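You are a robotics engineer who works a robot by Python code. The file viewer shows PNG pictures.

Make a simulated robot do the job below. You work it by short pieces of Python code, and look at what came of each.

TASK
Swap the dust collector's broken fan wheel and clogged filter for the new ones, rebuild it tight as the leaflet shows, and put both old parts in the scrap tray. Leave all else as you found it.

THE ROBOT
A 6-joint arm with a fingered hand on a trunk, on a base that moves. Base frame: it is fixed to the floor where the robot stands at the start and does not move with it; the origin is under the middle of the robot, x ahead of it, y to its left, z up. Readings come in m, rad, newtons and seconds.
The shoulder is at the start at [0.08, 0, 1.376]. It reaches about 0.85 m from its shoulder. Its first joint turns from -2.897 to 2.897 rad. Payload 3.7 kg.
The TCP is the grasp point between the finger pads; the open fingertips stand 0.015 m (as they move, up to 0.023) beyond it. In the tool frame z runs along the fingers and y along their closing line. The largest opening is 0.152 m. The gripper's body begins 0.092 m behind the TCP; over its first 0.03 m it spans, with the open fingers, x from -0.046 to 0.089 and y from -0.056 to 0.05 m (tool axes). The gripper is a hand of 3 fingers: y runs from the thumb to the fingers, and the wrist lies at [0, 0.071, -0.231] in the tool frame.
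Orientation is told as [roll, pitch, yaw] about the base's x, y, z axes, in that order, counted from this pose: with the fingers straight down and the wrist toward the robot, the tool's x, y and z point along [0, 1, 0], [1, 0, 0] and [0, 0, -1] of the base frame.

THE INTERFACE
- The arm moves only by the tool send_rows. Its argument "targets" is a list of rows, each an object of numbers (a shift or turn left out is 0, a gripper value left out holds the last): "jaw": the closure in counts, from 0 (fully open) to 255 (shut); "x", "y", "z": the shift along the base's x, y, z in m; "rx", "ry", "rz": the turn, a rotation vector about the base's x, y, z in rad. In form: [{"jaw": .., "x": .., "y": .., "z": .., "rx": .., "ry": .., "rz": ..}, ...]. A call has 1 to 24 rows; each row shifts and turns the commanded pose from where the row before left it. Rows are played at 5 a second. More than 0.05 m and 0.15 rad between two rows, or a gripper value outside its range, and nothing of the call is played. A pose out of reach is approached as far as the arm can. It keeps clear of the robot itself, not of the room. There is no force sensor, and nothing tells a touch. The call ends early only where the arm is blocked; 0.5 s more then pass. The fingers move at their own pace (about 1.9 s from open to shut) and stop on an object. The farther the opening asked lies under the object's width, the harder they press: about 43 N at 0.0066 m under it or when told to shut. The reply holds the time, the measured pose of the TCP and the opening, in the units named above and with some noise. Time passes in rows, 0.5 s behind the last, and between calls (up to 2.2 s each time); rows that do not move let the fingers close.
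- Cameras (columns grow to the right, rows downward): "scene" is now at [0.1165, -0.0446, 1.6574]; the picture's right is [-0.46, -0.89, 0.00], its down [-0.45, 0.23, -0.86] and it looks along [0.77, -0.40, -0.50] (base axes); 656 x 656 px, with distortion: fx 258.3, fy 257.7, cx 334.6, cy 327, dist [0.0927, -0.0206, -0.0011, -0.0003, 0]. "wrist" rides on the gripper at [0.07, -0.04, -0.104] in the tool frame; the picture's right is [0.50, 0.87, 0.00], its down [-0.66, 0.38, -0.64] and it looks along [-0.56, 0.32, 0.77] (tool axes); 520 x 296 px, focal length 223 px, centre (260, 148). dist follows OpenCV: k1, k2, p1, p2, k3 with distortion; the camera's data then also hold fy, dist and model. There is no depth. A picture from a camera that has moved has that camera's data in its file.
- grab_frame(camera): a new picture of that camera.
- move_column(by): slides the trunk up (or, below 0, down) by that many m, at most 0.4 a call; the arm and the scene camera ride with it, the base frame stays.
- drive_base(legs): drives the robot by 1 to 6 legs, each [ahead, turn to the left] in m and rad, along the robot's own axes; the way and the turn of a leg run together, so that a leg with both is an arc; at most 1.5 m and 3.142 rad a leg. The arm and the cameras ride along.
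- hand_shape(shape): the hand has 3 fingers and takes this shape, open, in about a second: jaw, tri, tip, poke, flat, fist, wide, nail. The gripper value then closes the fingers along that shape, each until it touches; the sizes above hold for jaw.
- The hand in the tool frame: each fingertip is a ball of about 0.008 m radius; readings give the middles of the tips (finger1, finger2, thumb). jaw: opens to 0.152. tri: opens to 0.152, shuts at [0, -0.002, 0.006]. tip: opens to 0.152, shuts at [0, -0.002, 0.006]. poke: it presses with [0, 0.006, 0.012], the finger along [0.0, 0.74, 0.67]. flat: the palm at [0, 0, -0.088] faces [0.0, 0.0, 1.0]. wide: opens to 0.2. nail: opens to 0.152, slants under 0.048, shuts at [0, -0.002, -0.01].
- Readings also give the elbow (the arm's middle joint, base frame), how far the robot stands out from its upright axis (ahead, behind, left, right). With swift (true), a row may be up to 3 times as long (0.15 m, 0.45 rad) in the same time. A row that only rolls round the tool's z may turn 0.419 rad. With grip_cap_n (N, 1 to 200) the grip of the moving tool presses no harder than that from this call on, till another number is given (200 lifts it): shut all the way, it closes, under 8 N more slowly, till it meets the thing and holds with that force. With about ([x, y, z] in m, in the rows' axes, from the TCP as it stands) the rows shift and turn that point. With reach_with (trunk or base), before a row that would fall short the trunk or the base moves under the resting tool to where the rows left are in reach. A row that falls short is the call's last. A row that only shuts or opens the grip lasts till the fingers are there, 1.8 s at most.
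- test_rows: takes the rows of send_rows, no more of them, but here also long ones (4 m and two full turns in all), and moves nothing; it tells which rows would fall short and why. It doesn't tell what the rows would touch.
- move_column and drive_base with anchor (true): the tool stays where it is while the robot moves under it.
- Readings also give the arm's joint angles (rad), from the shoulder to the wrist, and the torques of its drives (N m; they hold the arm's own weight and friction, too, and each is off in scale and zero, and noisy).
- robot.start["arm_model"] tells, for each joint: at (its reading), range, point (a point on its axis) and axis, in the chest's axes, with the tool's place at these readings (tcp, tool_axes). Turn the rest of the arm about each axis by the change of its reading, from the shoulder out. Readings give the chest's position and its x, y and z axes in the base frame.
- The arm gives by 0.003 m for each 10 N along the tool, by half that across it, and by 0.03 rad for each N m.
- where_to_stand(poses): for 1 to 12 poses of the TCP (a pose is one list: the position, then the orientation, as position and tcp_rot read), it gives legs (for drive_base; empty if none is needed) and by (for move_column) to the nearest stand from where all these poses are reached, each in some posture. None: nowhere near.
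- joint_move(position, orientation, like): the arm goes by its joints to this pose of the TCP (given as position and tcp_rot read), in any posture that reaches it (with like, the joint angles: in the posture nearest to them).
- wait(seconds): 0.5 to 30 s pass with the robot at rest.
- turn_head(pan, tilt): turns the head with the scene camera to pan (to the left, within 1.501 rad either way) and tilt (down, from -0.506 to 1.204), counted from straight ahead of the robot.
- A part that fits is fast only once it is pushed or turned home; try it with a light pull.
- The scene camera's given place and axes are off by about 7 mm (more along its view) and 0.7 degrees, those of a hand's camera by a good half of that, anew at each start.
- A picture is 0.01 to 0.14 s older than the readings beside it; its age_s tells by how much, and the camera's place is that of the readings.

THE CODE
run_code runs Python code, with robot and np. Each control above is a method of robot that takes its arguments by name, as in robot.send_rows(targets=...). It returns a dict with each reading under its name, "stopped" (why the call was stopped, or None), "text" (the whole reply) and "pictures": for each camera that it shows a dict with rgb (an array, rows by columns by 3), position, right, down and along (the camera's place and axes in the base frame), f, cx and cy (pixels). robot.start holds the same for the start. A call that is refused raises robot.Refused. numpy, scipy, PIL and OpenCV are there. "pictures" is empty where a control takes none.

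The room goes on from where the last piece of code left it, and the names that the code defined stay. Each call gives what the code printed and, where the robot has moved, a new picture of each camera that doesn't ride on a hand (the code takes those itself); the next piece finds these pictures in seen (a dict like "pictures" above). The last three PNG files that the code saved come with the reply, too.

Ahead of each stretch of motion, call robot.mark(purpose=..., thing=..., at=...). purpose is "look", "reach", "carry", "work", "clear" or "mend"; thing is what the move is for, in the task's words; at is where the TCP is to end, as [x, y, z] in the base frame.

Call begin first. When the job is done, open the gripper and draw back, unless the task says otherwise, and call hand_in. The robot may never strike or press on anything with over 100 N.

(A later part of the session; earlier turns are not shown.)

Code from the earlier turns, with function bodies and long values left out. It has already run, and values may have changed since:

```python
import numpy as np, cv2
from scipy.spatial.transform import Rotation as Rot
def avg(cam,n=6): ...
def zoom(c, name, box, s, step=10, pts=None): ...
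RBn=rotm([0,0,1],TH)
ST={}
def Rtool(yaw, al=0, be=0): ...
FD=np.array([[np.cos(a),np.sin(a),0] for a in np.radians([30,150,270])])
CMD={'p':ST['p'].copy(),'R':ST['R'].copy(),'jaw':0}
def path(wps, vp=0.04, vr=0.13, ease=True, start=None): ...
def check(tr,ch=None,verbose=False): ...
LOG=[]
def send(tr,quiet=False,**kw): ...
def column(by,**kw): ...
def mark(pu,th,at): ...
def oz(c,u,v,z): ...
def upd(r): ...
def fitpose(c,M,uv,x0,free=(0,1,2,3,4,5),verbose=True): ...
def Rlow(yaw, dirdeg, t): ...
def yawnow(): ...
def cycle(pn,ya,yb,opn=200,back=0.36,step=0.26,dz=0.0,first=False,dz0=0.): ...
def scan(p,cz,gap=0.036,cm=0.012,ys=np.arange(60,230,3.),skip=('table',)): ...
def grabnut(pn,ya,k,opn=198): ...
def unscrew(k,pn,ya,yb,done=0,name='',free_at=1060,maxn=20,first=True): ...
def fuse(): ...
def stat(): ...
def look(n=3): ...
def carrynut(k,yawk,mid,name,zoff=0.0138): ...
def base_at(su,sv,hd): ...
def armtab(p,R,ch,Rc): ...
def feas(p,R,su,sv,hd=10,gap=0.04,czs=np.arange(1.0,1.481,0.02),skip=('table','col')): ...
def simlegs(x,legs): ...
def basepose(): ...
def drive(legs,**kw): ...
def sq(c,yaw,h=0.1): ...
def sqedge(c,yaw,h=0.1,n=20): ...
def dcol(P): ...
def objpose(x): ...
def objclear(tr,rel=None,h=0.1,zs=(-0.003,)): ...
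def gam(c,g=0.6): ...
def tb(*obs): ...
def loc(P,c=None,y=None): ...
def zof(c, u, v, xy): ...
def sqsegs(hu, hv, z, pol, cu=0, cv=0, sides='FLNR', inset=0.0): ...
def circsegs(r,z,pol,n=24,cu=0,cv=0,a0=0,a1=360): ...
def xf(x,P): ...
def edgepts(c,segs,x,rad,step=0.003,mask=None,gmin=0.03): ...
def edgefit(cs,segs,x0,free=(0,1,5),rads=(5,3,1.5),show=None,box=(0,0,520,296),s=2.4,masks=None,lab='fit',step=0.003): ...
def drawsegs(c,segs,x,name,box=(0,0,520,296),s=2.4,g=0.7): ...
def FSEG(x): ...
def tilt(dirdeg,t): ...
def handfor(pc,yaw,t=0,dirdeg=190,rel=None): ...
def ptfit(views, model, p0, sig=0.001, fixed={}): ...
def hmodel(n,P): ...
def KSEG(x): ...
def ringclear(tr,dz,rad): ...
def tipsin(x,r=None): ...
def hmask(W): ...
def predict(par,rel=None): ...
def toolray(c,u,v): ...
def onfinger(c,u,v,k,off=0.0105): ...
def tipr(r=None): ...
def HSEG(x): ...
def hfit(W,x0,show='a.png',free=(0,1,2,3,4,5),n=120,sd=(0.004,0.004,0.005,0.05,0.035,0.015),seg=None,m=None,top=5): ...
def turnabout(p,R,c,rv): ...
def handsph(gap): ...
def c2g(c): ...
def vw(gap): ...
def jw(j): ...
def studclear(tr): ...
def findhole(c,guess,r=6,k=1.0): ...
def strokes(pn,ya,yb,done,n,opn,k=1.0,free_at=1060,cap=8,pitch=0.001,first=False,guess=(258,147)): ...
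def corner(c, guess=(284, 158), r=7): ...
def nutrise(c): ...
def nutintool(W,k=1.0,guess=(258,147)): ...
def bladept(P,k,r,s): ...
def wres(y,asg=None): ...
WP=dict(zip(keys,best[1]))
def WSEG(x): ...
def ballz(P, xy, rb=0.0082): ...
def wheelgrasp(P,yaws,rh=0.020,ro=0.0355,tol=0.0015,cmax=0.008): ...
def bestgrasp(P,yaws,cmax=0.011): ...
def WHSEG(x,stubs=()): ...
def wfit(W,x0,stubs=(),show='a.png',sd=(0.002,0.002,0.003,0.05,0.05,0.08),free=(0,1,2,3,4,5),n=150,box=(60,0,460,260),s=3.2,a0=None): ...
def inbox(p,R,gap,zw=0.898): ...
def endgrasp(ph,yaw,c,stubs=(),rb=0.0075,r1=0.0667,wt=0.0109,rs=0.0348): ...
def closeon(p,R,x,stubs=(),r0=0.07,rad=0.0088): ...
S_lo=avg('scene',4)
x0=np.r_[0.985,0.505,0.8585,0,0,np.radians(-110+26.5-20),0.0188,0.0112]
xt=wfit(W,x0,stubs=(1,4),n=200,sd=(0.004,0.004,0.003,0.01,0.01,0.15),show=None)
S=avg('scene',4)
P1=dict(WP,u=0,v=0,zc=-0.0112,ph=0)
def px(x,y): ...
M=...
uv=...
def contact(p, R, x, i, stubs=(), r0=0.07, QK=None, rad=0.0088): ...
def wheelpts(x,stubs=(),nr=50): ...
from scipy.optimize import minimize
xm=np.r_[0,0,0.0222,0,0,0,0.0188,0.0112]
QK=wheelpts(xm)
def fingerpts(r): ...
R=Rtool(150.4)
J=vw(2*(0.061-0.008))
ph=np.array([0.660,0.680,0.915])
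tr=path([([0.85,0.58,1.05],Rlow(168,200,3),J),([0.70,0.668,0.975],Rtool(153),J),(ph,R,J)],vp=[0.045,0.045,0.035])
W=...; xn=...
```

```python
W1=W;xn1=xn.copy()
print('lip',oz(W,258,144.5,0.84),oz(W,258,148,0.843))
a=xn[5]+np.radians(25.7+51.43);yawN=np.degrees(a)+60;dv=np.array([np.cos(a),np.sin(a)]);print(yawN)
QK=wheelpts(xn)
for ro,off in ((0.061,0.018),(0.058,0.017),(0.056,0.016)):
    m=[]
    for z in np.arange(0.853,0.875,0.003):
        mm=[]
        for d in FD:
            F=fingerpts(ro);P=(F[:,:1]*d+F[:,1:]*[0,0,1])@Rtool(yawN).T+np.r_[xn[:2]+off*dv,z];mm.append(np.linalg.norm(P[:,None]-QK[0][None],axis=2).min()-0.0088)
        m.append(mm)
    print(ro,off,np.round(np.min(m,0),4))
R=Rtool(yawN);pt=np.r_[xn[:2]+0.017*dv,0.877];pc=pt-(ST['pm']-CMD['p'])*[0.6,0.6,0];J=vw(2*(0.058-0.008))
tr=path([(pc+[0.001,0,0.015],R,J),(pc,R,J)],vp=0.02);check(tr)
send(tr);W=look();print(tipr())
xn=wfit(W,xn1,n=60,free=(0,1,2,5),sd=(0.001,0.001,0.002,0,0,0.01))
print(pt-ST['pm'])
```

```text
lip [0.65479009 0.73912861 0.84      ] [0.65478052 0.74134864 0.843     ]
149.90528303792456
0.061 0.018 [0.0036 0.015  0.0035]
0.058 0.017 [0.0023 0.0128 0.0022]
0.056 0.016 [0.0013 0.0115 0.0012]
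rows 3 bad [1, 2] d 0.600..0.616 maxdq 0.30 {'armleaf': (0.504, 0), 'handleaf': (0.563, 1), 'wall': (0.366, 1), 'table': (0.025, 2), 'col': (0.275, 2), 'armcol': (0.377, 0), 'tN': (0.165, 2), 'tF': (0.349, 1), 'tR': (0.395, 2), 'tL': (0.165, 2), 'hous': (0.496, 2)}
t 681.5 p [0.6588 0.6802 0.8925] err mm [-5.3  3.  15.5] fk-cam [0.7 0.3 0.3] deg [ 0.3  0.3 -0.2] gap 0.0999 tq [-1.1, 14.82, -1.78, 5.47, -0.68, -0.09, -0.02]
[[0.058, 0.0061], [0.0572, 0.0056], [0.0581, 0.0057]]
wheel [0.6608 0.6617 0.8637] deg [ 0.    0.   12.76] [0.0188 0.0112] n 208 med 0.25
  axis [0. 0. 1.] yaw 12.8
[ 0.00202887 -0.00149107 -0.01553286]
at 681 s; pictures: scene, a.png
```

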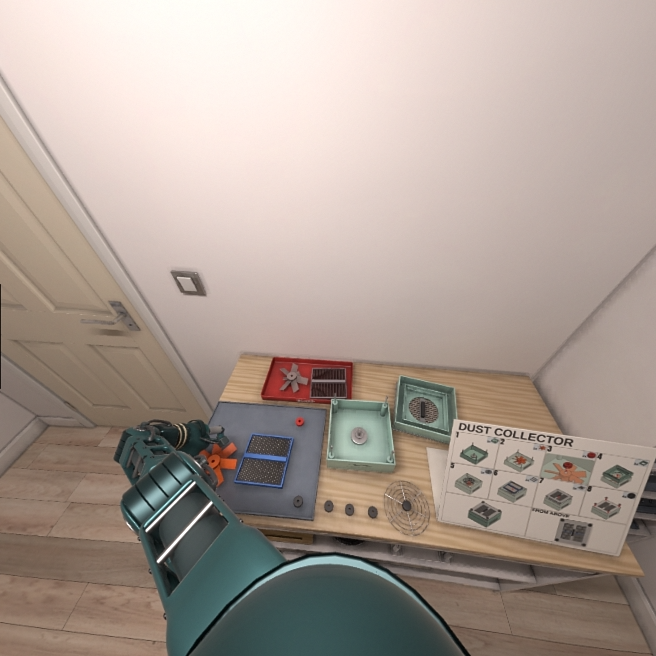

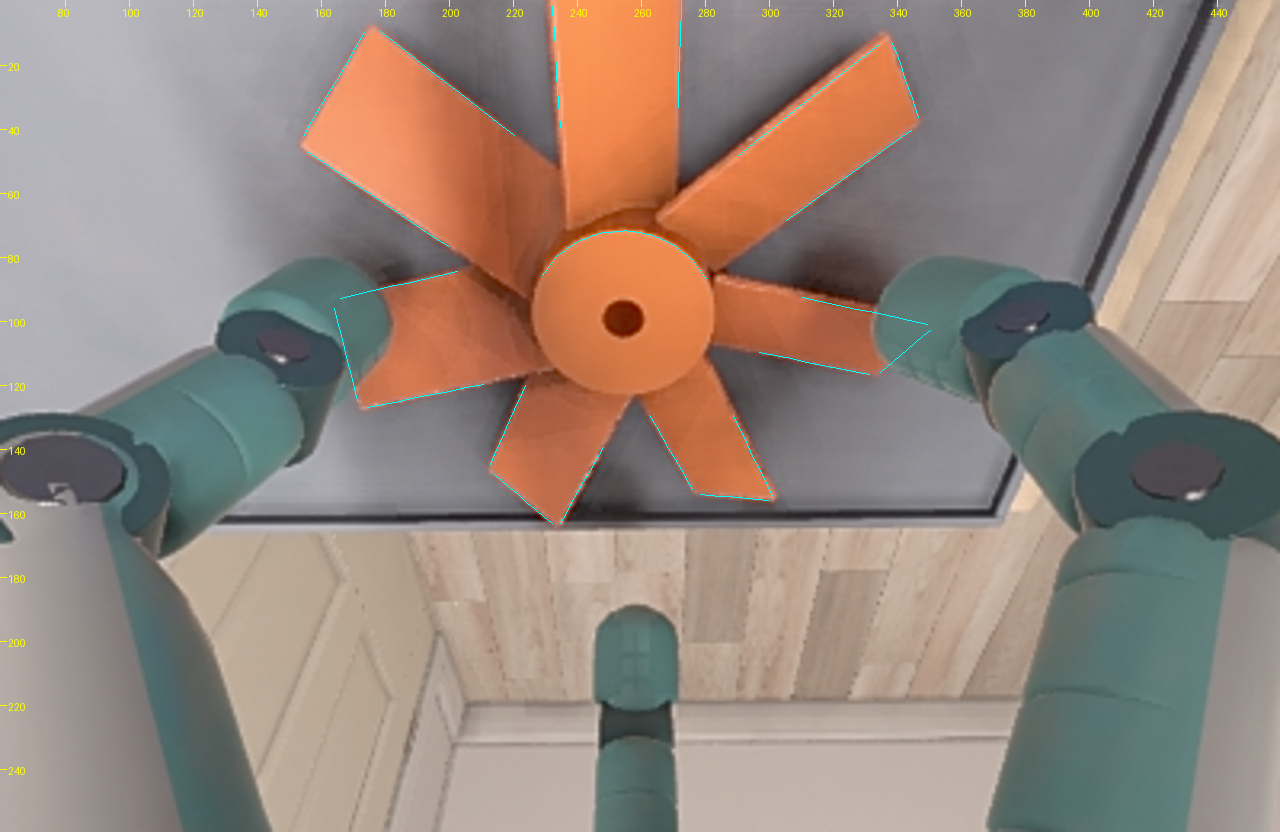

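```python
print(LOG[-1]);print(ST['r']['joint angles'],ST['ch'])
t=robot.test_rows(targets=[dict(z=0.0)]);print(t['text'])
t=robot.test_rows(targets=[dict(z=0.005),dict(z=0.005),dict(z=0.005),dict(z=0.005)]);print(t['text'])
```

```text
t: 681.5
position: [0.8129, 0.4852, 0.8925]
tcp_rot: [-0.002, -0.005, 2.349]
finger_gap: 0.0999
shape: wide
fingertips: [[0.0502, 0.029, 0.0061], [-0.0497, 0.0284, 0.0056], [0.0007, -0.0581, 0.0057]]
joint angles: [-0.988, 0.887, 0.0, 0.274, -0.738, -1.253, -1.304]
joint torques: [-1.1, 14.82, -1.78, 5.47, -0.68, -0.09, -0.02]
elbow: [0.602, 0.3788, 1.2603]
out of reach, approached as far as the arm can: row 2 (row 2: the arm is stretched; short by 0.008 m and 0.0 rad)
joints allow a turn about the tool's z of: [0.0, -1.222]
trunk travel left (down, up): [-0.809, 0.031]
robot x, y, heading: [0.3148, 0.1959, -0.22]
stands out: [0.497, 0.268, 0.48, 0.304]
chest position: [0.3185, 0.1941, 1.4488]
chest axes: [[0.9769, -0.2138, 0.0], [0.2138, 0.9769, -0.0003], [0.0001, 0.0003, 1.0]]
head pan, tilt: [0.049, 0.75]
[-0.988, 0.887, 0.0, 0.274, -0.738, -1.253, -1.304] [0.2574106  0.26992007 1.4488    ]
every row is in reach
fingertips at the last pose, as now bent (base frame): [[0.757, 0.469, 0.888], [0.828, 0.539, 0.888], [0.854, 0.442, 0.887]]
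every row is in reach
fingertips at the last pose, as now bent (base frame): [[0.757, 0.469, 0.908], [0.828, 0.539, 0.908], [0.854, 0.442, 0.907]]
at 681 s; pictures: scene
```

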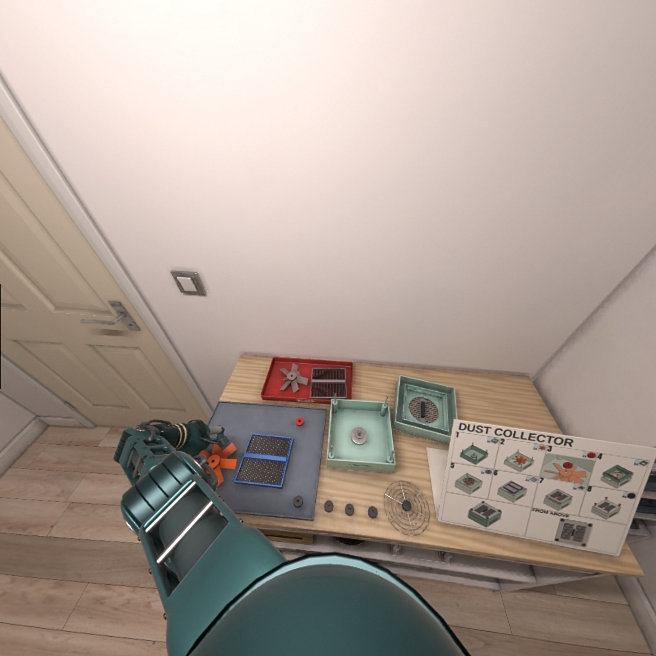

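```python
import re,ast
def cmdpose():
    rs=np.random.RandomState(0);A=[]
    for i in range(12):
        d=rs.rand(3)*0.001+[0,0,0.002];t=robot.test_rows(targets=[dict(x=d[0],y=d[1],z=d[2])])['text']
        A.append(np.array(ast.literal_eval(t.split('(base frame):')[1].strip().splitlines()[0]))-d)
    T=np.mean(A,0)@RBn;Tt=np.array(ST['r']['fingertips']);Rr,_=Rot.align_vectors(T-T.mean(0),Tt-Tt.mean(0));Rr=Rr.as_matrix()
    p=T.mean(0)-CMD['R']@Tt.mean(0);print('cmd',np.round(p,4),'vs',np.round(CMD['p'],4),'rot diff',np.round(np.degrees(Rot.from_matrix(Rr@CMD['R'].T).as_rotvec()),2));return p,Rr
pq,Rq=cmdpose();CMD['p']=pq
column(-0.07,anchor=True)
pq,Rq=cmdpose();CMD['p']=pq
W=look();xn=wfit(W,xn,n=30,free=(0,1,2,5),sd=(0.001,0.001,0.002,0,0,0.01),show=None);print(ST['ch'])
```

```text
cmd [0.6598 0.6778 0.8933] vs [0.6641 0.6772 0.877 ] rot diff [-0.14  0.52  0.2 ]
t 683.6 p [0.6582 0.6793 0.8924] err mm [-1.6  1.6 -0.9] fk-cam [ 0.  -0.6 -0.7] deg [ 0.3  0.3 -0.1] gap 0.1008 tq [-1.29, 14.62, -1.72, 5.73, -0.76, 0.25, 0.06]
cmd [0.6586 0.6788 0.8924] vs [0.6598 0.6778 0.8933] rot diff [ 0.2   0.37 -0.08]
wheel [0.6606 0.6614 0.863 ] deg [ 0.    0.   12.75] [0.0188 0.0112] n 207 med 0.25
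  axis [0. 0. 1.] yaw 12.8
[0.25664479 0.26930076 1.3787    ]
at 684 s; pictures: scene
```

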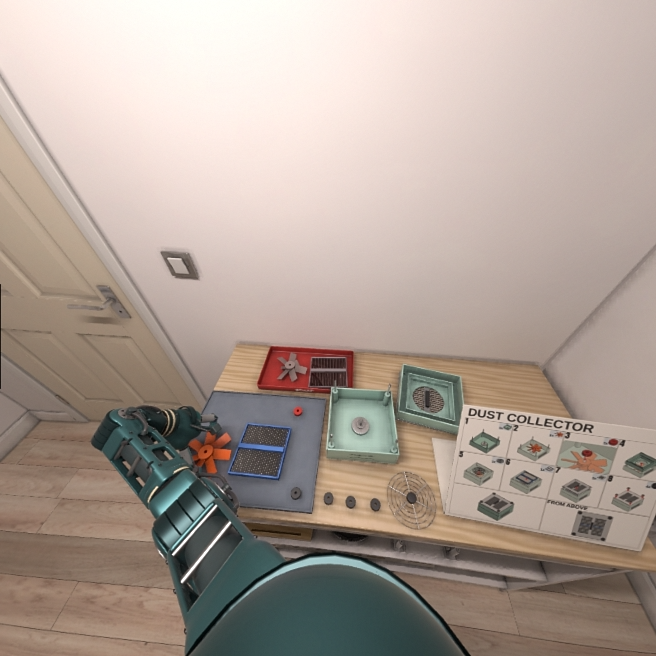

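```python
CMD['R']=Rq
pt=np.r_[xn[:2]+0.0172*dv,0.8558];pc=pt+[0.0015,-0.001,0.0005]
tr=path([(pc+[0,0,0.02],R,J),(pc,R,J)],vp=[0.014,0.011])
if not check(tr):
    send(tr);W=look();print(tipr())
    xn=wfit(W,xn,n=40,sd=(0.001,0.001,0.002,0.01,0.01,0.01))
    print(ST['pm']-xn[:3],[contact(ST['pm'],ST['R'],xn,i,r0=0.058) for i in range(3)])
```

```text
rows 4 bad [] d 0.576..0.591 maxdq 0.07 {'armleaf': (0.471, 0), 'handleaf': (0.563, 0), 'wall': (0.369, 1), 'table': (0.004, 3), 'col': (0.267, 3), 'armcol': (0.314, 0), 'tN': (0.165, 2), 'tF': (0.35, 2), 'tR': (0.391, 3), 'tL': (0.165, 2), 'hous': (0.493, 3)}
t 685.0 p [0.6623 0.676  0.8551] err mm [ 0.2 -1.7 -1.2] fk-cam [ 0.3 -0.1 -1.6] deg [-0.   0.  -0.1] gap 0.1006 tq [-1.23, 13.82, -1.59, 5.67, -0.65, 0.04, -0.02]
[[0.0587, 0.0056], [0.0579, 0.0055], [0.0581, 0.0057]]
wheel [0.6603 0.6608 0.8623] deg [ 0.55  0.24 12.78] [0.0188 0.0112] n 233 med 0.26
  axis [ 0.005 -0.009  1.   ] yaw 12.8
[ 0.00194526  0.01514254 -0.00720631] [(np.float64(0.053308313032311094), [(3, np.float64(0.0037), 6, 19), (4, np.float64(0.0), 0, -31)]), (np.float64(0.027022548424668506), [(1, np.float64(0.0), 8, 24), (2, np.float64(0.0014), 0, -25)]), (np.float64(0.04753999003781592), [(0, np.float64(-0.0), 0, -33), (6, np.float64(0.0011), 10, 3)])]
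at 685 s; pictures: scene, a.png
```

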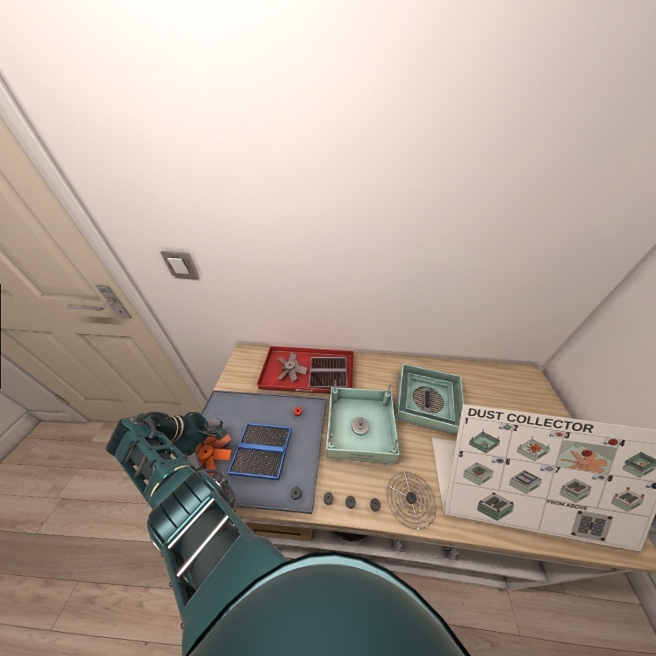

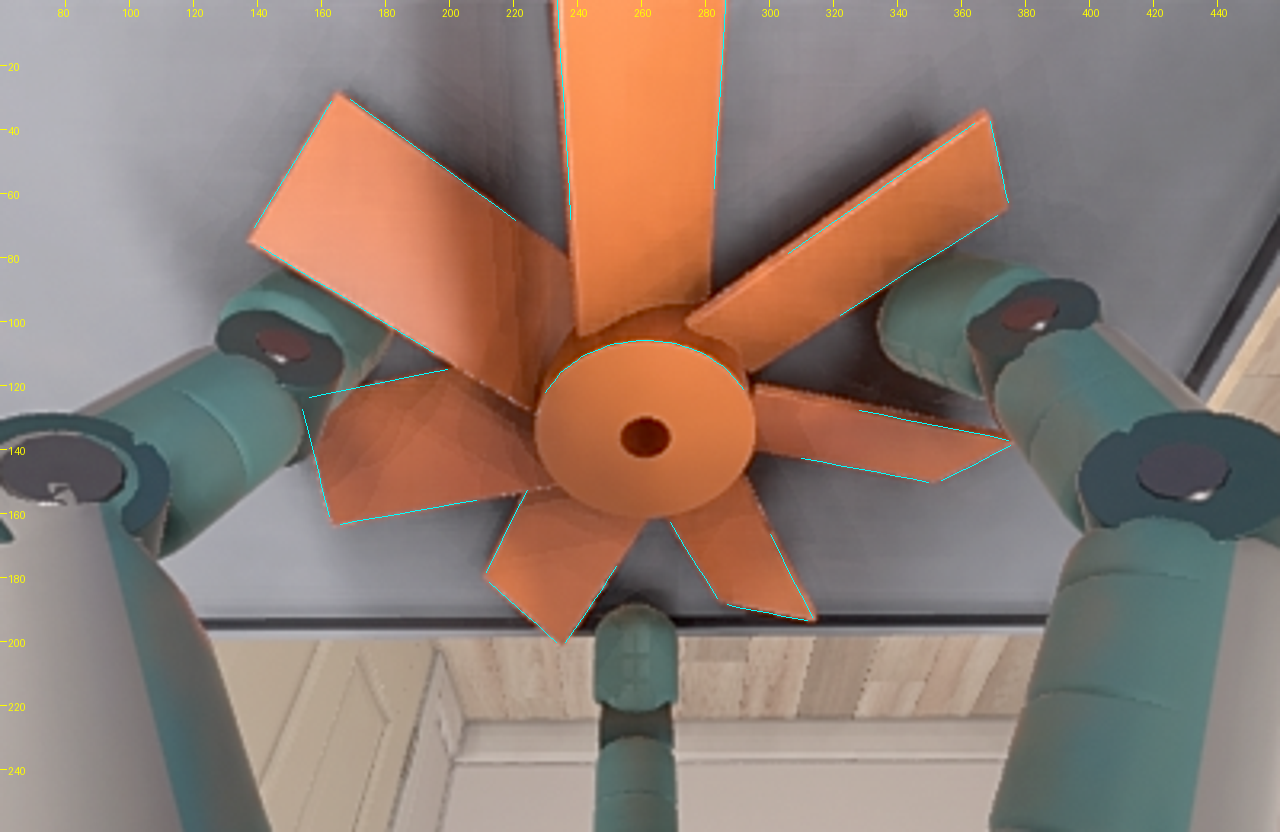

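```python
pc=CMD['p']+[-0.0022,0,-0.0006]
send([(pc,R,J),(pc,R,255),(pc,R,255)],grip_cap_n=8)
W=look();print(tipr())
xn2=wfit(W,xn,n=150,sd=(0.003,0.003,0.002,0.04,0.04,0.05))
T=tipsin(xn2);print(np.round(T,4),np.round(np.linalg.norm(T[:,:2],axis=1),4),np.degrees(np.arctan2(T[:,1],T[:,0]))%51.43)
print(ST['pm']-xn2[:3],[contact(ST['pm'],ST['R'],xn2,i,r0=0.058) for i in range(3)])
```

```text
t 687.0 p [0.6602 0.6775 0.8558] err mm [ 0.3 -0.1  0.1] fk-cam [-0.2  0.4 -0.4] deg [-0.2  0.1 -0.1] gap 0.0632 tq [-1.33, 14.15, -1.6, 5.46, -0.54, 0.06, 0.07]
[[0.0458, 0.006], [0.0362, 0.0063], [0.0393, 0.0067]]
wheel [0.6566 0.6627 0.8627] deg [ 0.43  0.43 14.02] [0.0188 0.0112] n 183 med 0.24
  axis [ 0.008 -0.006  1.   ] yaw 14.0
[[-0.0368  0.0002 -0.013 ]
 [ 0.016   0.0483 -0.0136]
 [ 0.0353 -0.0141 -0.0132]] [0.0368 0.0509 0.038 ] [25.32665437 20.25694985 29.64725846]
[ 0.00360815  0.01473961 -0.00687441] [(np.float64(0.05498200029820181), [(3, np.float64(0.0038), 6, 17), (4, np.float64(0.0), 0, -33)]), (np.float64(0.03463197910951839), [(1, np.float64(0.0), 8, 20)]), (np.float64(0.04464391088094828), [(0, np.float64(0.0), 0, -37), (6, np.float64(0.0005), 9, 6)])]
at 687 s; pictures: scene, a.png
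```

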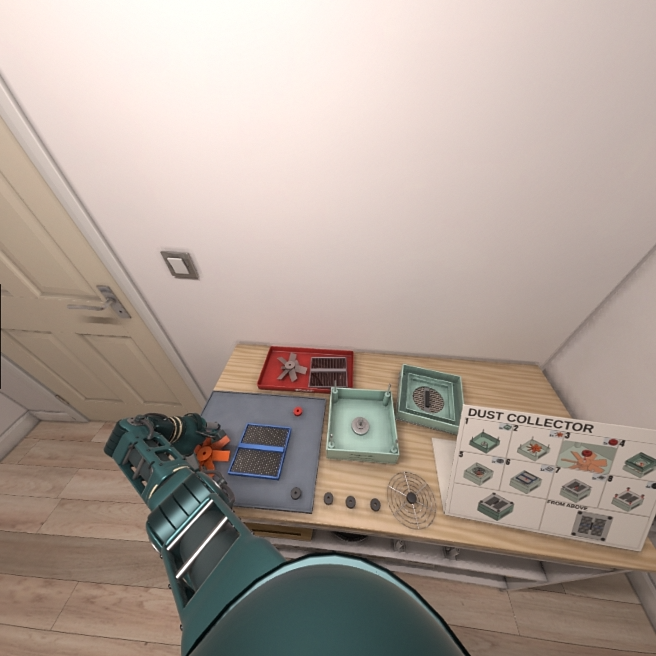

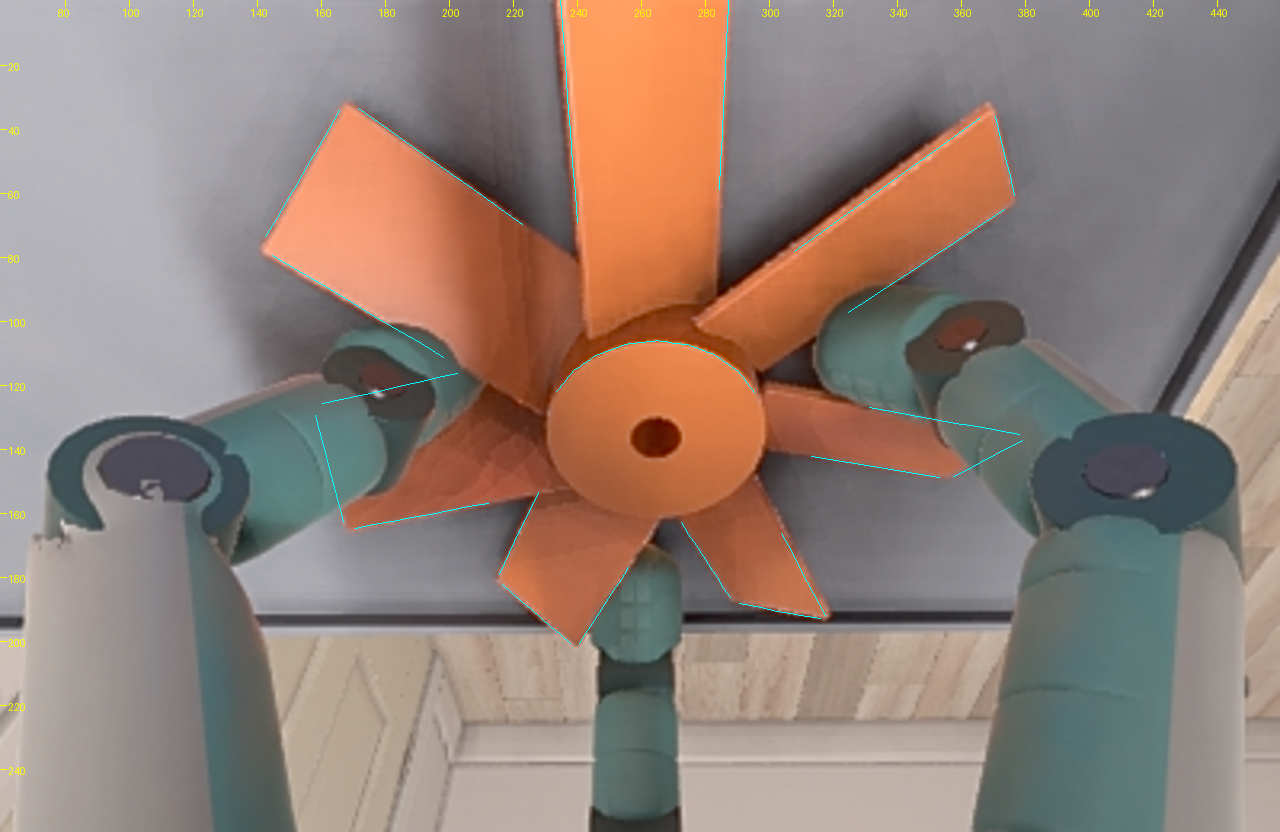

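```python
mark('carry','new fan wheel',[0.78,0.238,0.87])
p0=CMD['p'].copy()
send([(p0+[0,0,z],R,255) for z in (0.004,0.011,0.019,0.026)],grip_cap_n=8)
W=look();print(tipr());x0=xn2.copy();x0[2]+=0.024
xn3=wfit(W,x0,n=150,sd=(0.002,0.002,0.002,0.04,0.04,0.04))
T=tipsin(xn3);print(np.round(T,4),np.round(np.linalg.norm(T[:,:2],axis=1),4),np.degrees(np.arctan2(T[:,1],T[:,0]))%51.43)
print(ST['pm']-xn3[:3])
```

```text
t 688.3 p [0.6579 0.6782 0.8822] err mm [-1.9  0.6  0.5] fk-cam [-0.6  0.3 -0.6] deg [-0.3  0.2 -0.2] gap 0.0512 tq [-1.3, 15.13, -1.58, 5.89, -0.75, 0.22, 0.05]
[[0.0469, 0.0059], [0.0217, 0.008], [0.0363, 0.0076]]
wheel [0.6555 0.661  0.888 ] deg [ 8.44  2.62 12.99] [0.0188 0.0112] n 184 med 0.27
  axis [ 0.062 -0.14   0.988] yaw 13.1
[[-0.0381  0.0003 -0.0127]
 [ 0.0112  0.0349 -0.019 ]
 [ 0.0331 -0.0104 -0.011 ]] [0.0381 0.0366 0.0347] [25.2342622  20.84365099 33.98043931]
[ 0.00243794  0.01720697 -0.00573144]
at 688 s; pictures: scene, a.png
```

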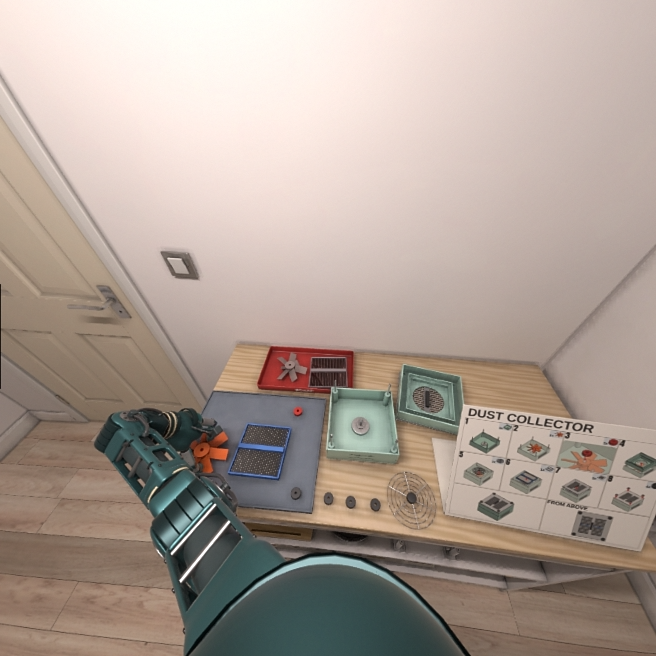

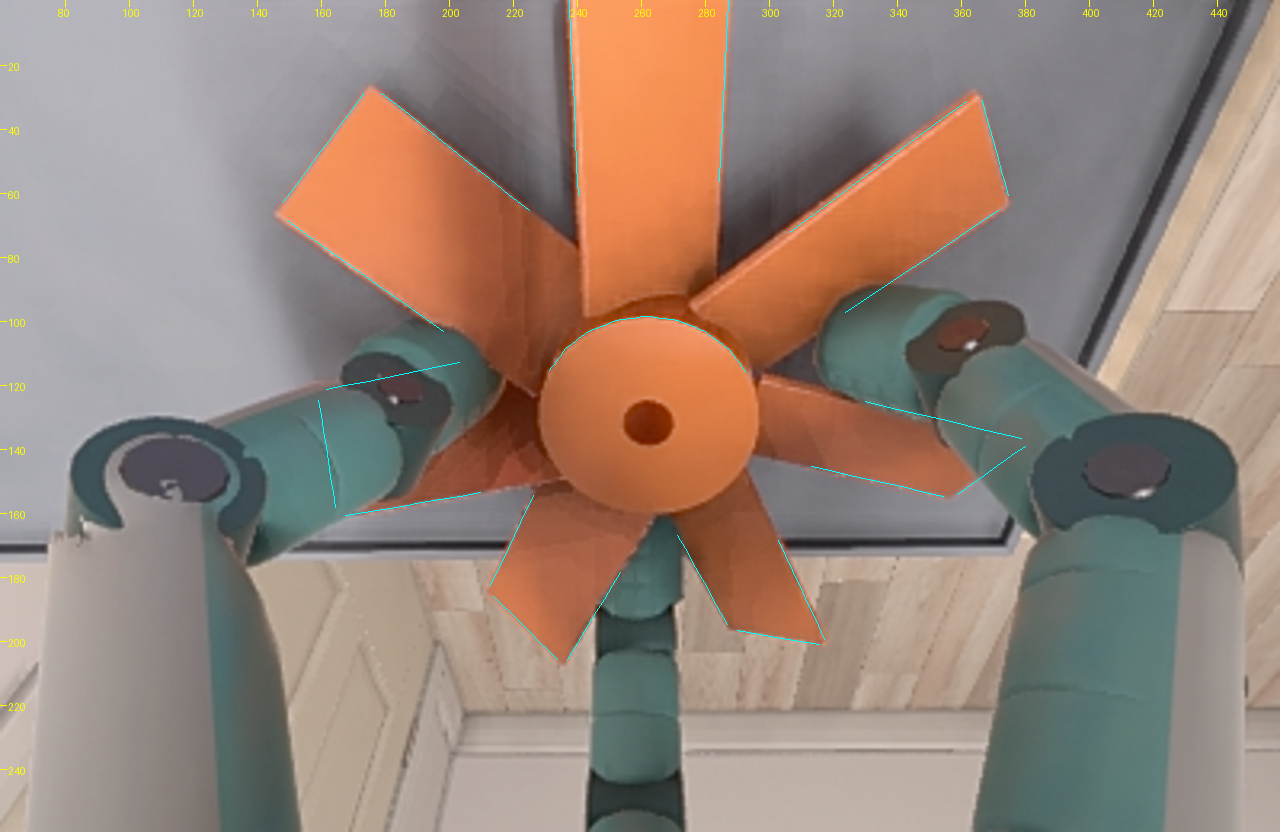

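```python
upd(robot.wait(seconds=1.0));W=look();print(tipr())
xn4=wfit(W,xn3,n=40,sd=(0.001,0.001,0.001,0.02,0.02,0.02))
T=tipsin(xn4);print(np.round(T,4),np.round(np.linalg.norm(T[:,:2],axis=1),4),np.degrees(np.arctan2(T[:,1],T[:,0]))%51.43)
print(ST['pm']-xn4[:3],[contact(ST['pm'],ST['R'],xn4,i,r0=0.058) for i in range(3)])
```

```text
[[0.052, 0.006], [0.0115, 0.0075], [0.0348, 0.0063]]
wheel [0.6531 0.6536 0.8843] deg [15.14  8.48  8.2 ] [0.0188 0.0112] n 185 med 0.26
  axis [ 0.164 -0.249  0.955] yaw 9.3
[[-0.0385  0.0014 -0.0139]
 [ 0.012   0.0312 -0.0175]
 [ 0.0367  0.0004 -0.0043]] [0.0385 0.0334 0.0367] [23.66692752 17.47477288  0.69300378]
[ 0.00494659  0.02466149 -0.0022766 ] [(0.058, [(3, np.float64(0.0012), 10, 20), (4, np.float64(-0.0003), 0, -43)]), (np.float64(0.014757365097676707), [(1, np.float64(0.0016), 10, 34), (2, np.float64(0.0), 0, -3)]), (np.float64(0.03999260125895838), [(0, np.float64(0.0), 0, -36)])]
at 689 s; pictures: scene, a.png
```

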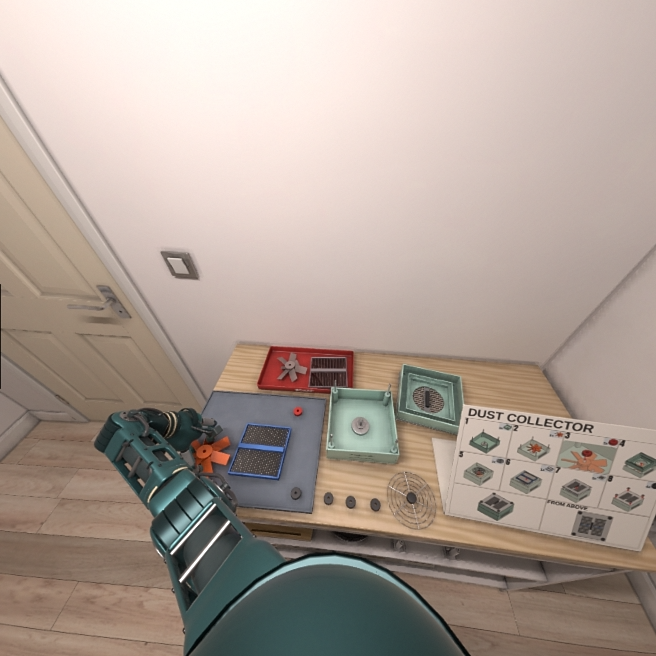

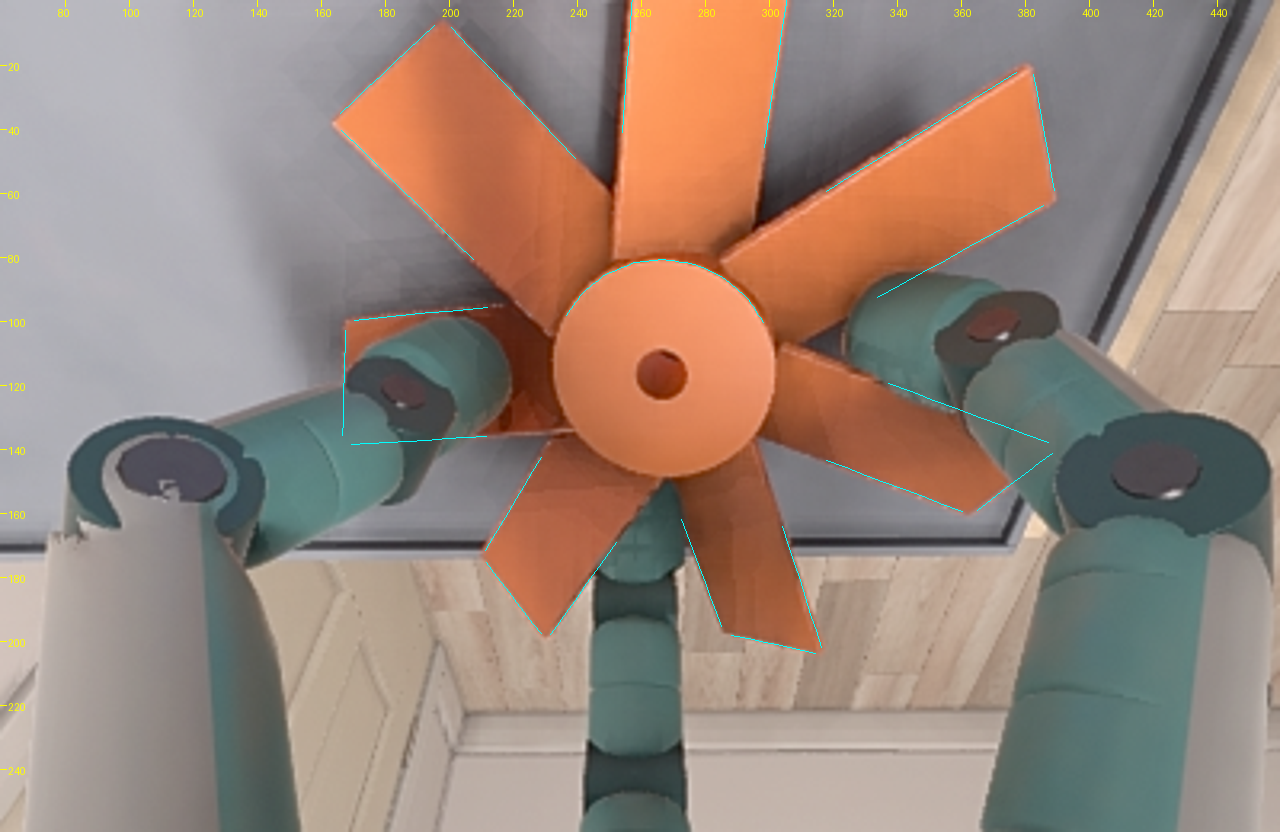

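```python
mark('mend','new fan wheel',CMD['p']-[0,0,0.009])
p0=CMD['p'].copy();J=vw(2*(0.076-0.008))
send([(p0+[0,0,-0.005],R,255),(p0+[0,0,-0.009],R,255),(p0+[0,0,-0.009],R,J)],grip_cap_n=4)
W=look();print(tipr());x0=xn.copy();x0[:2]=[0.654,0.657];x0[3:5]=0
xn=wfit(W,x0,n=300,free=(0,1,2,5),sd=(0.005,0.005,0.001,0,0,0.25))
```

```text
t 691.8 p [0.6582 0.6788 0.8733] err mm [-1.7  1.2  0.6] fk-cam [ 0.1  0.2 -0.3] deg [-0.2  0.1 -0.1] gap 0.1442 tq [-1.39, 14.84, -1.7, 5.96, -0.71, 0.1, 0.02]
[[0.089, 0.0046], [0.0754, 0.0061], [0.0763, 0.0059]]
wheel [0.6569 0.6628 0.8626] deg [0.   0.   2.64] [0.0188 0.0112] n 252 med 0.25
  axis [0. 0. 1.] yaw 2.6
at 692 s; pictures: scene, a.png
```

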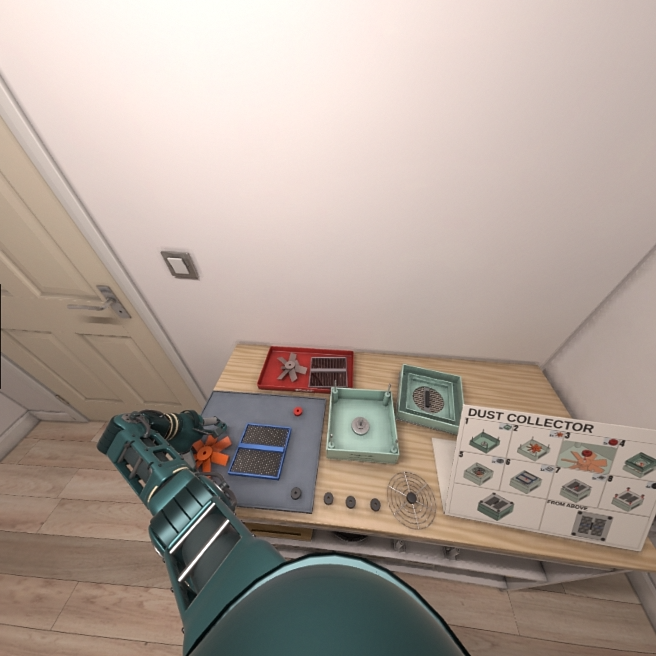

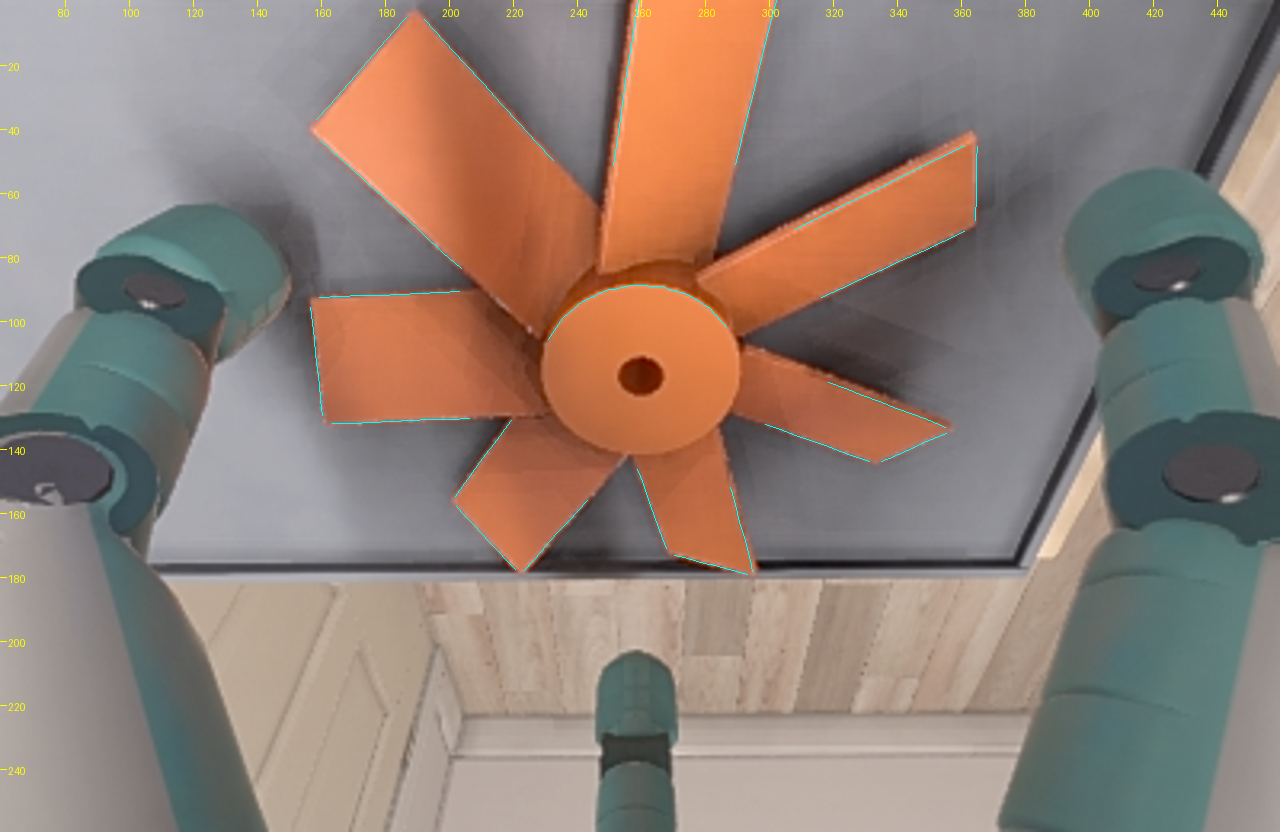

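```python
print('filter edge',oz(S,233.6,481.5,0.854),oz(S,251.5,432.5,0.854))
QK=wheelpts(xn);zt=xn[2]-0.0075
a=xn[5]+np.radians(25.714+51.43);da=np.array([np.cos(a),np.sin(a)]);na=np.array([-da[1],da[0]]);print(np.degrees(a))
def svals(p,yaw):
    o=[]
    for ang_,k in ((yaw+60,4),(yaw+180,6)):
        d=np.array([np.cos(np.radians(ang_)),np.sin(np.radians(ang_))]);b=xn[5]+k*2*np.pi/7;e=np.array([np.cos(b),np.sin(b)]);n=np.array([-e[1],e[0]]);c=p[:2]-xn[:2]
        r=(0.0667+0.007-c@e)/(d@e);o+=[round(r,4),round((c+r*d)@n,4)]
    return o
for dy in (0,2,4):
    for lat in (-0.004,-0.002,0,0.002):
        yaw=np.degrees(a)+60+dy;p=np.r_[xn[:2]-0.0125*da+lat*na,zt]
        print(dy,lat,svals(p,yaw),contact(p,Rtool(yaw),xn,1,r0=0.075,QK=QK,rad=0.0075))
```

```text
filter edge [0.61482941 0.58118033 0.854     ] [0.75491469 0.57785672 0.854     ]
79.7889748131652
0 -0.004 [np.float64(0.0698), np.float64(0.0019), np.float64(0.0635), np.float64(0.0022)] (np.float64(0.05989309804317295), [(1, np.float64(0.0), 9, 10)])
0 -0.002 [np.float64(0.0682), np.float64(0.0009), np.float64(0.0651), np.float64(0.0012)] (np.float64(0.05509230146246188), [(1, np.float64(0.0), 9, 12), (2, np.float64(0.0028), 0, -24)])
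0 0 [np.float64(0.0667), np.float64(-0.0002), np.float64(0.0667), np.float64(0.0002)] (np.float64(0.05186849767297929), [(1, np.float64(0.0006), 9, 12), (2, np.float64(0.0), 0, -35)])
0 0.002 [np.float64(0.0651), np.float64(-0.0012), np.float64(0.0682), np.float64(-0.0008)] (np.float64(0.05608448362606407), [(1, np.float64(0.0039), 8, 12), (2, np.float64(0.0), 0, -34)])
2 -0.004 [np.float64(0.0695), np.float64(0.0043), np.float64(0.0639), np.float64(0.0044)] (np.float64(0.05503303768414133), [(1, np.float64(0.0), 9, 12), (2, np.float64(0.0028), 0, -24)])
2 -0.002 [np.float64(0.0679), np.float64(0.0032), np.float64(0.0655), np.float64(0.0035)] (np.float64(0.051454169878008375), [(1, np.float64(0.0004), 9, 13), (2, np.float64(0.0), 0, -35)])
2 0 [np.float64(0.0663), np.float64(0.0022), np.float64(0.067), np.float64(0.0025)] (np.float64(0.05601711332594315), [(1, np.float64(0.0039), 8, 12), (2, np.float64(0.0), 0, -34)])
2 0.002 [np.float64(0.0648), np.float64(0.0011), np.float64(0.0686), np.float64(0.0016)] (np.float64(0.06059614387908169), [(2, np.float64(0.0), 0, -34)])
4 -0.004 [np.float64(0.0693), np.float64(0.0067), np.float64(0.0643), np.float64(0.0067)] (np.float64(0.05109827405273511), [(1, np.float64(0.0001), 9, 13), (2, np.float64(0.0), 0, -35)])
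4 -0.002 [np.float64(0.0677), np.float64(0.0056), np.float64(0.0659), np.float64(0.0058)] (np.float64(0.056033966403440716), [(1, np.float64(0.0039), 8, 12), (2, np.float64(0.0), 0, -34)])
4 0 [np.float64(0.0661), np.float64(0.0045), np.float64(0.0675), np.float64(0.0049)] (np.float64(0.06094117144674237), [(2, np.float64(0.0), 0, -34)])
4 0.002 [np.float64(0.0645), np.float64(0.0034), np.float64(0.0691), np.float64(0.004)] (np.float64(0.06506953514915735), [(2, np.float64(0.0), 0, -38)])
at 692 s; pictures: none, as the robot has not moved
```

```python
yaw=np.degrees(a)+61.5;R=Rtool(yaw);pt=np.r_[xn[:2]-0.0125*da-0.0018*na,xn[2]-0.0076]
mark('reach','new fan wheel',pt)
pc=pt+[0.0003,0.0,0.0003]
tr=path([(pc+[0,0.004,0.0215],Rtool(yaw+1.5),J),(pc+[0,0,0.011],R,J),(pc,R,J)],vp=[0.016,0.01,0.008])
if not check(tr):
    send(tr);W=look();print(tipr())
    xn=wfit(W,xn,n=40,sd=(0.001,0.001,0.002,0.01,0.01,0.01))
    print(ST['pm']-pt,ST['pm']-xn[:3],svals(ST['pm'],yaw),[contact(ST['pm'],ST['R'],xn,i,r0=0.076,rad=0.0075) for i in range(3)])
```

```text
rows 5 bad [] d 0.568..0.578 maxdq 0.07 {'armleaf': (0.462, 2), 'handleaf': (0.536, 2), 'wall': (0.366, 0), 'table': (0.005, 4), 'col': (0.244, 4), 'armcol': (0.299, 2), 'tN': (0.159, 0), 'tF': (0.345, 0), 'tR': (0.369, 4), 'tL': (0.159, 0), 'hous': (0.473, 4)}
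t 693.4 p [0.6563 0.65   0.8541] err mm [-0.4 -0.2 -1.2] fk-cam [-0.1  0.6  0.6] deg [-0.1  0.   0.2] gap 0.1374 tq [-1.5, 13.13, -1.62, 6.12, -0.74, -0.03, -0.01]
[[0.0752, 0.0056], [0.0754, 0.0061], [0.0763, 0.0059]]
wheel [0.6568 0.6623 0.8621] deg [0.18 0.35 2.88] [0.0188 0.0112] n 258 med 0.24
  axis [ 0.006 -0.003  1.   ] yaw 2.9
[-0.00014539 -0.00023054 -0.00091718] [-0.00045595 -0.01234594 -0.00804952] [np.float64(0.0679), np.float64(0.002), np.float64(0.0657), np.float64(0.0027)] [(np.float64(0.06764199985640415), [(4, np.float64(-0.0), 3, 12)]), (np.float64(0.05173620426519968), [(1, np.float64(0.0006), 10, 11), (2, np.float64(0.0), 0, -28)]), (np.float64(0.0653829451799222), [(6, np.float64(-0.0), 2, 16)])]
at 693 s; pictures: scene, a.png
```

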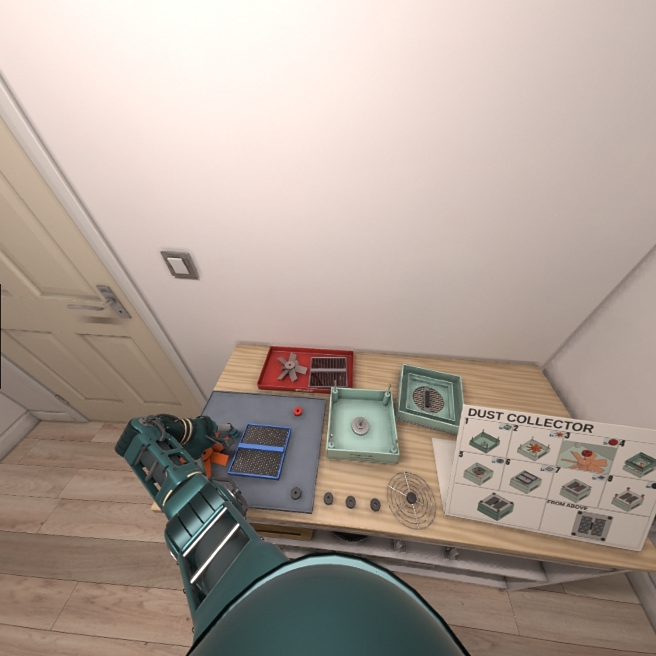

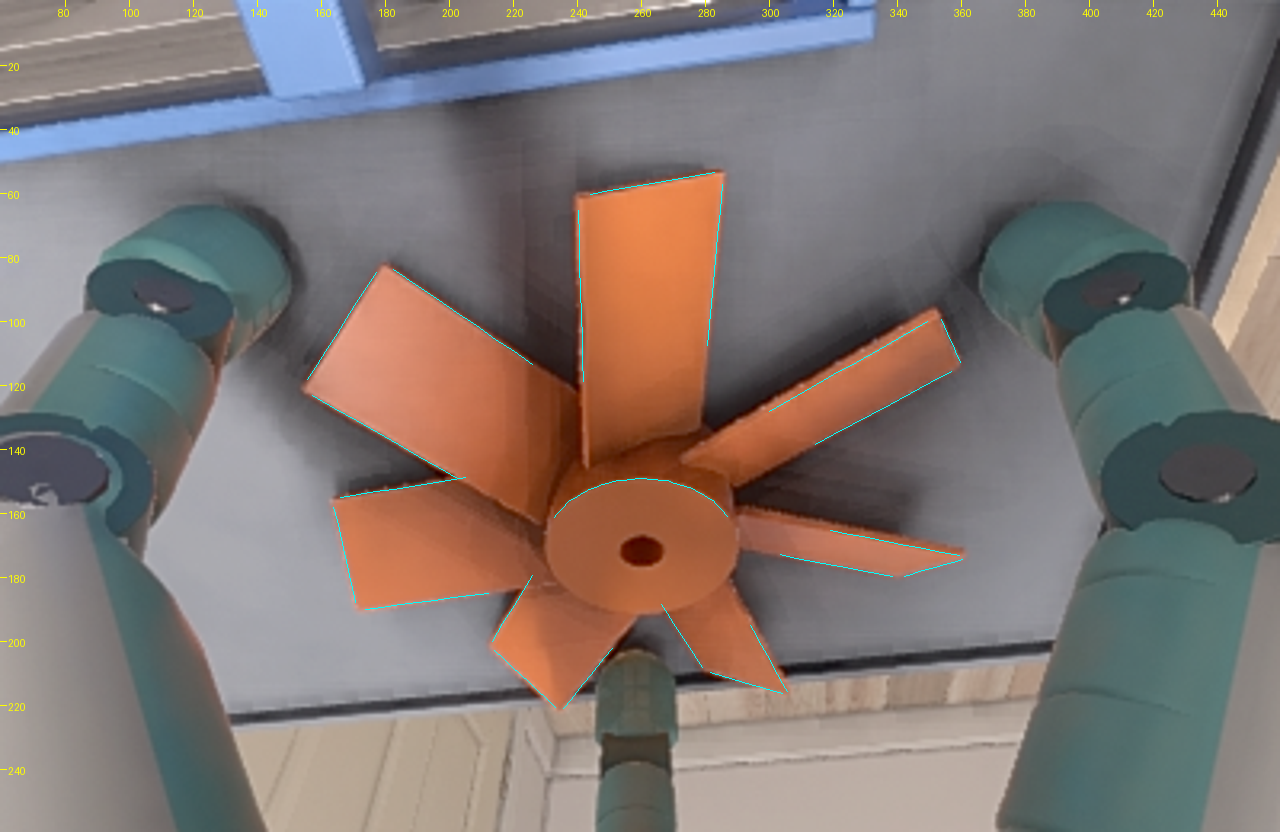

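```python
def whs(x):
    T=tipsin(x);a=(np.degrees(np.arctan2(T[:,1],T[:,0]))+25.7)%51.43-25.7;print('tips r',np.round(np.linalg.norm(T[:,:2],axis=1),4),'ang',np.round(a,1),'z',np.round(T[:,2],4),'off',np.round(ST['pm']-x[:3],4))
p0=CMD['p'].copy()
send([(p0,R,255),(p0,R,255)],grip_cap_n=8)
W=look();print(tipr())
xn2=wfit(W,xn,n=200,sd=(0.003,0.005,0.002,0.03,0.03,0.05));whs(xn2)
```

```text
t 695.3 p [0.656  0.6501 0.8543] err mm [-0.8 -0.1 -1. ] fk-cam [-0.4  0.7  0.9] deg [-0.  -0.   0.2] gap 0.1076 tq [-0.95, 13.52, -1.84, 6.21, -0.72, -0.01, 0.01]
[[0.0658, 0.0055], [0.0553, 0.006], [0.0673, 0.0069]]
wheel [0.6579 0.6638 0.8628] deg [-1.16  1.4   3.11] [0.0188 0.0112] n 215 med 0.23
  axis [0.024 0.021 0.999] yaw 3.1
tips r [0.0731 0.0418 0.0753] ang [  1.9 -24.3   1.1] z [-0.0163 -0.0135 -0.0153] off [-0.0019 -0.0137 -0.0085]
at 695 s; pictures: scene, a.png
```

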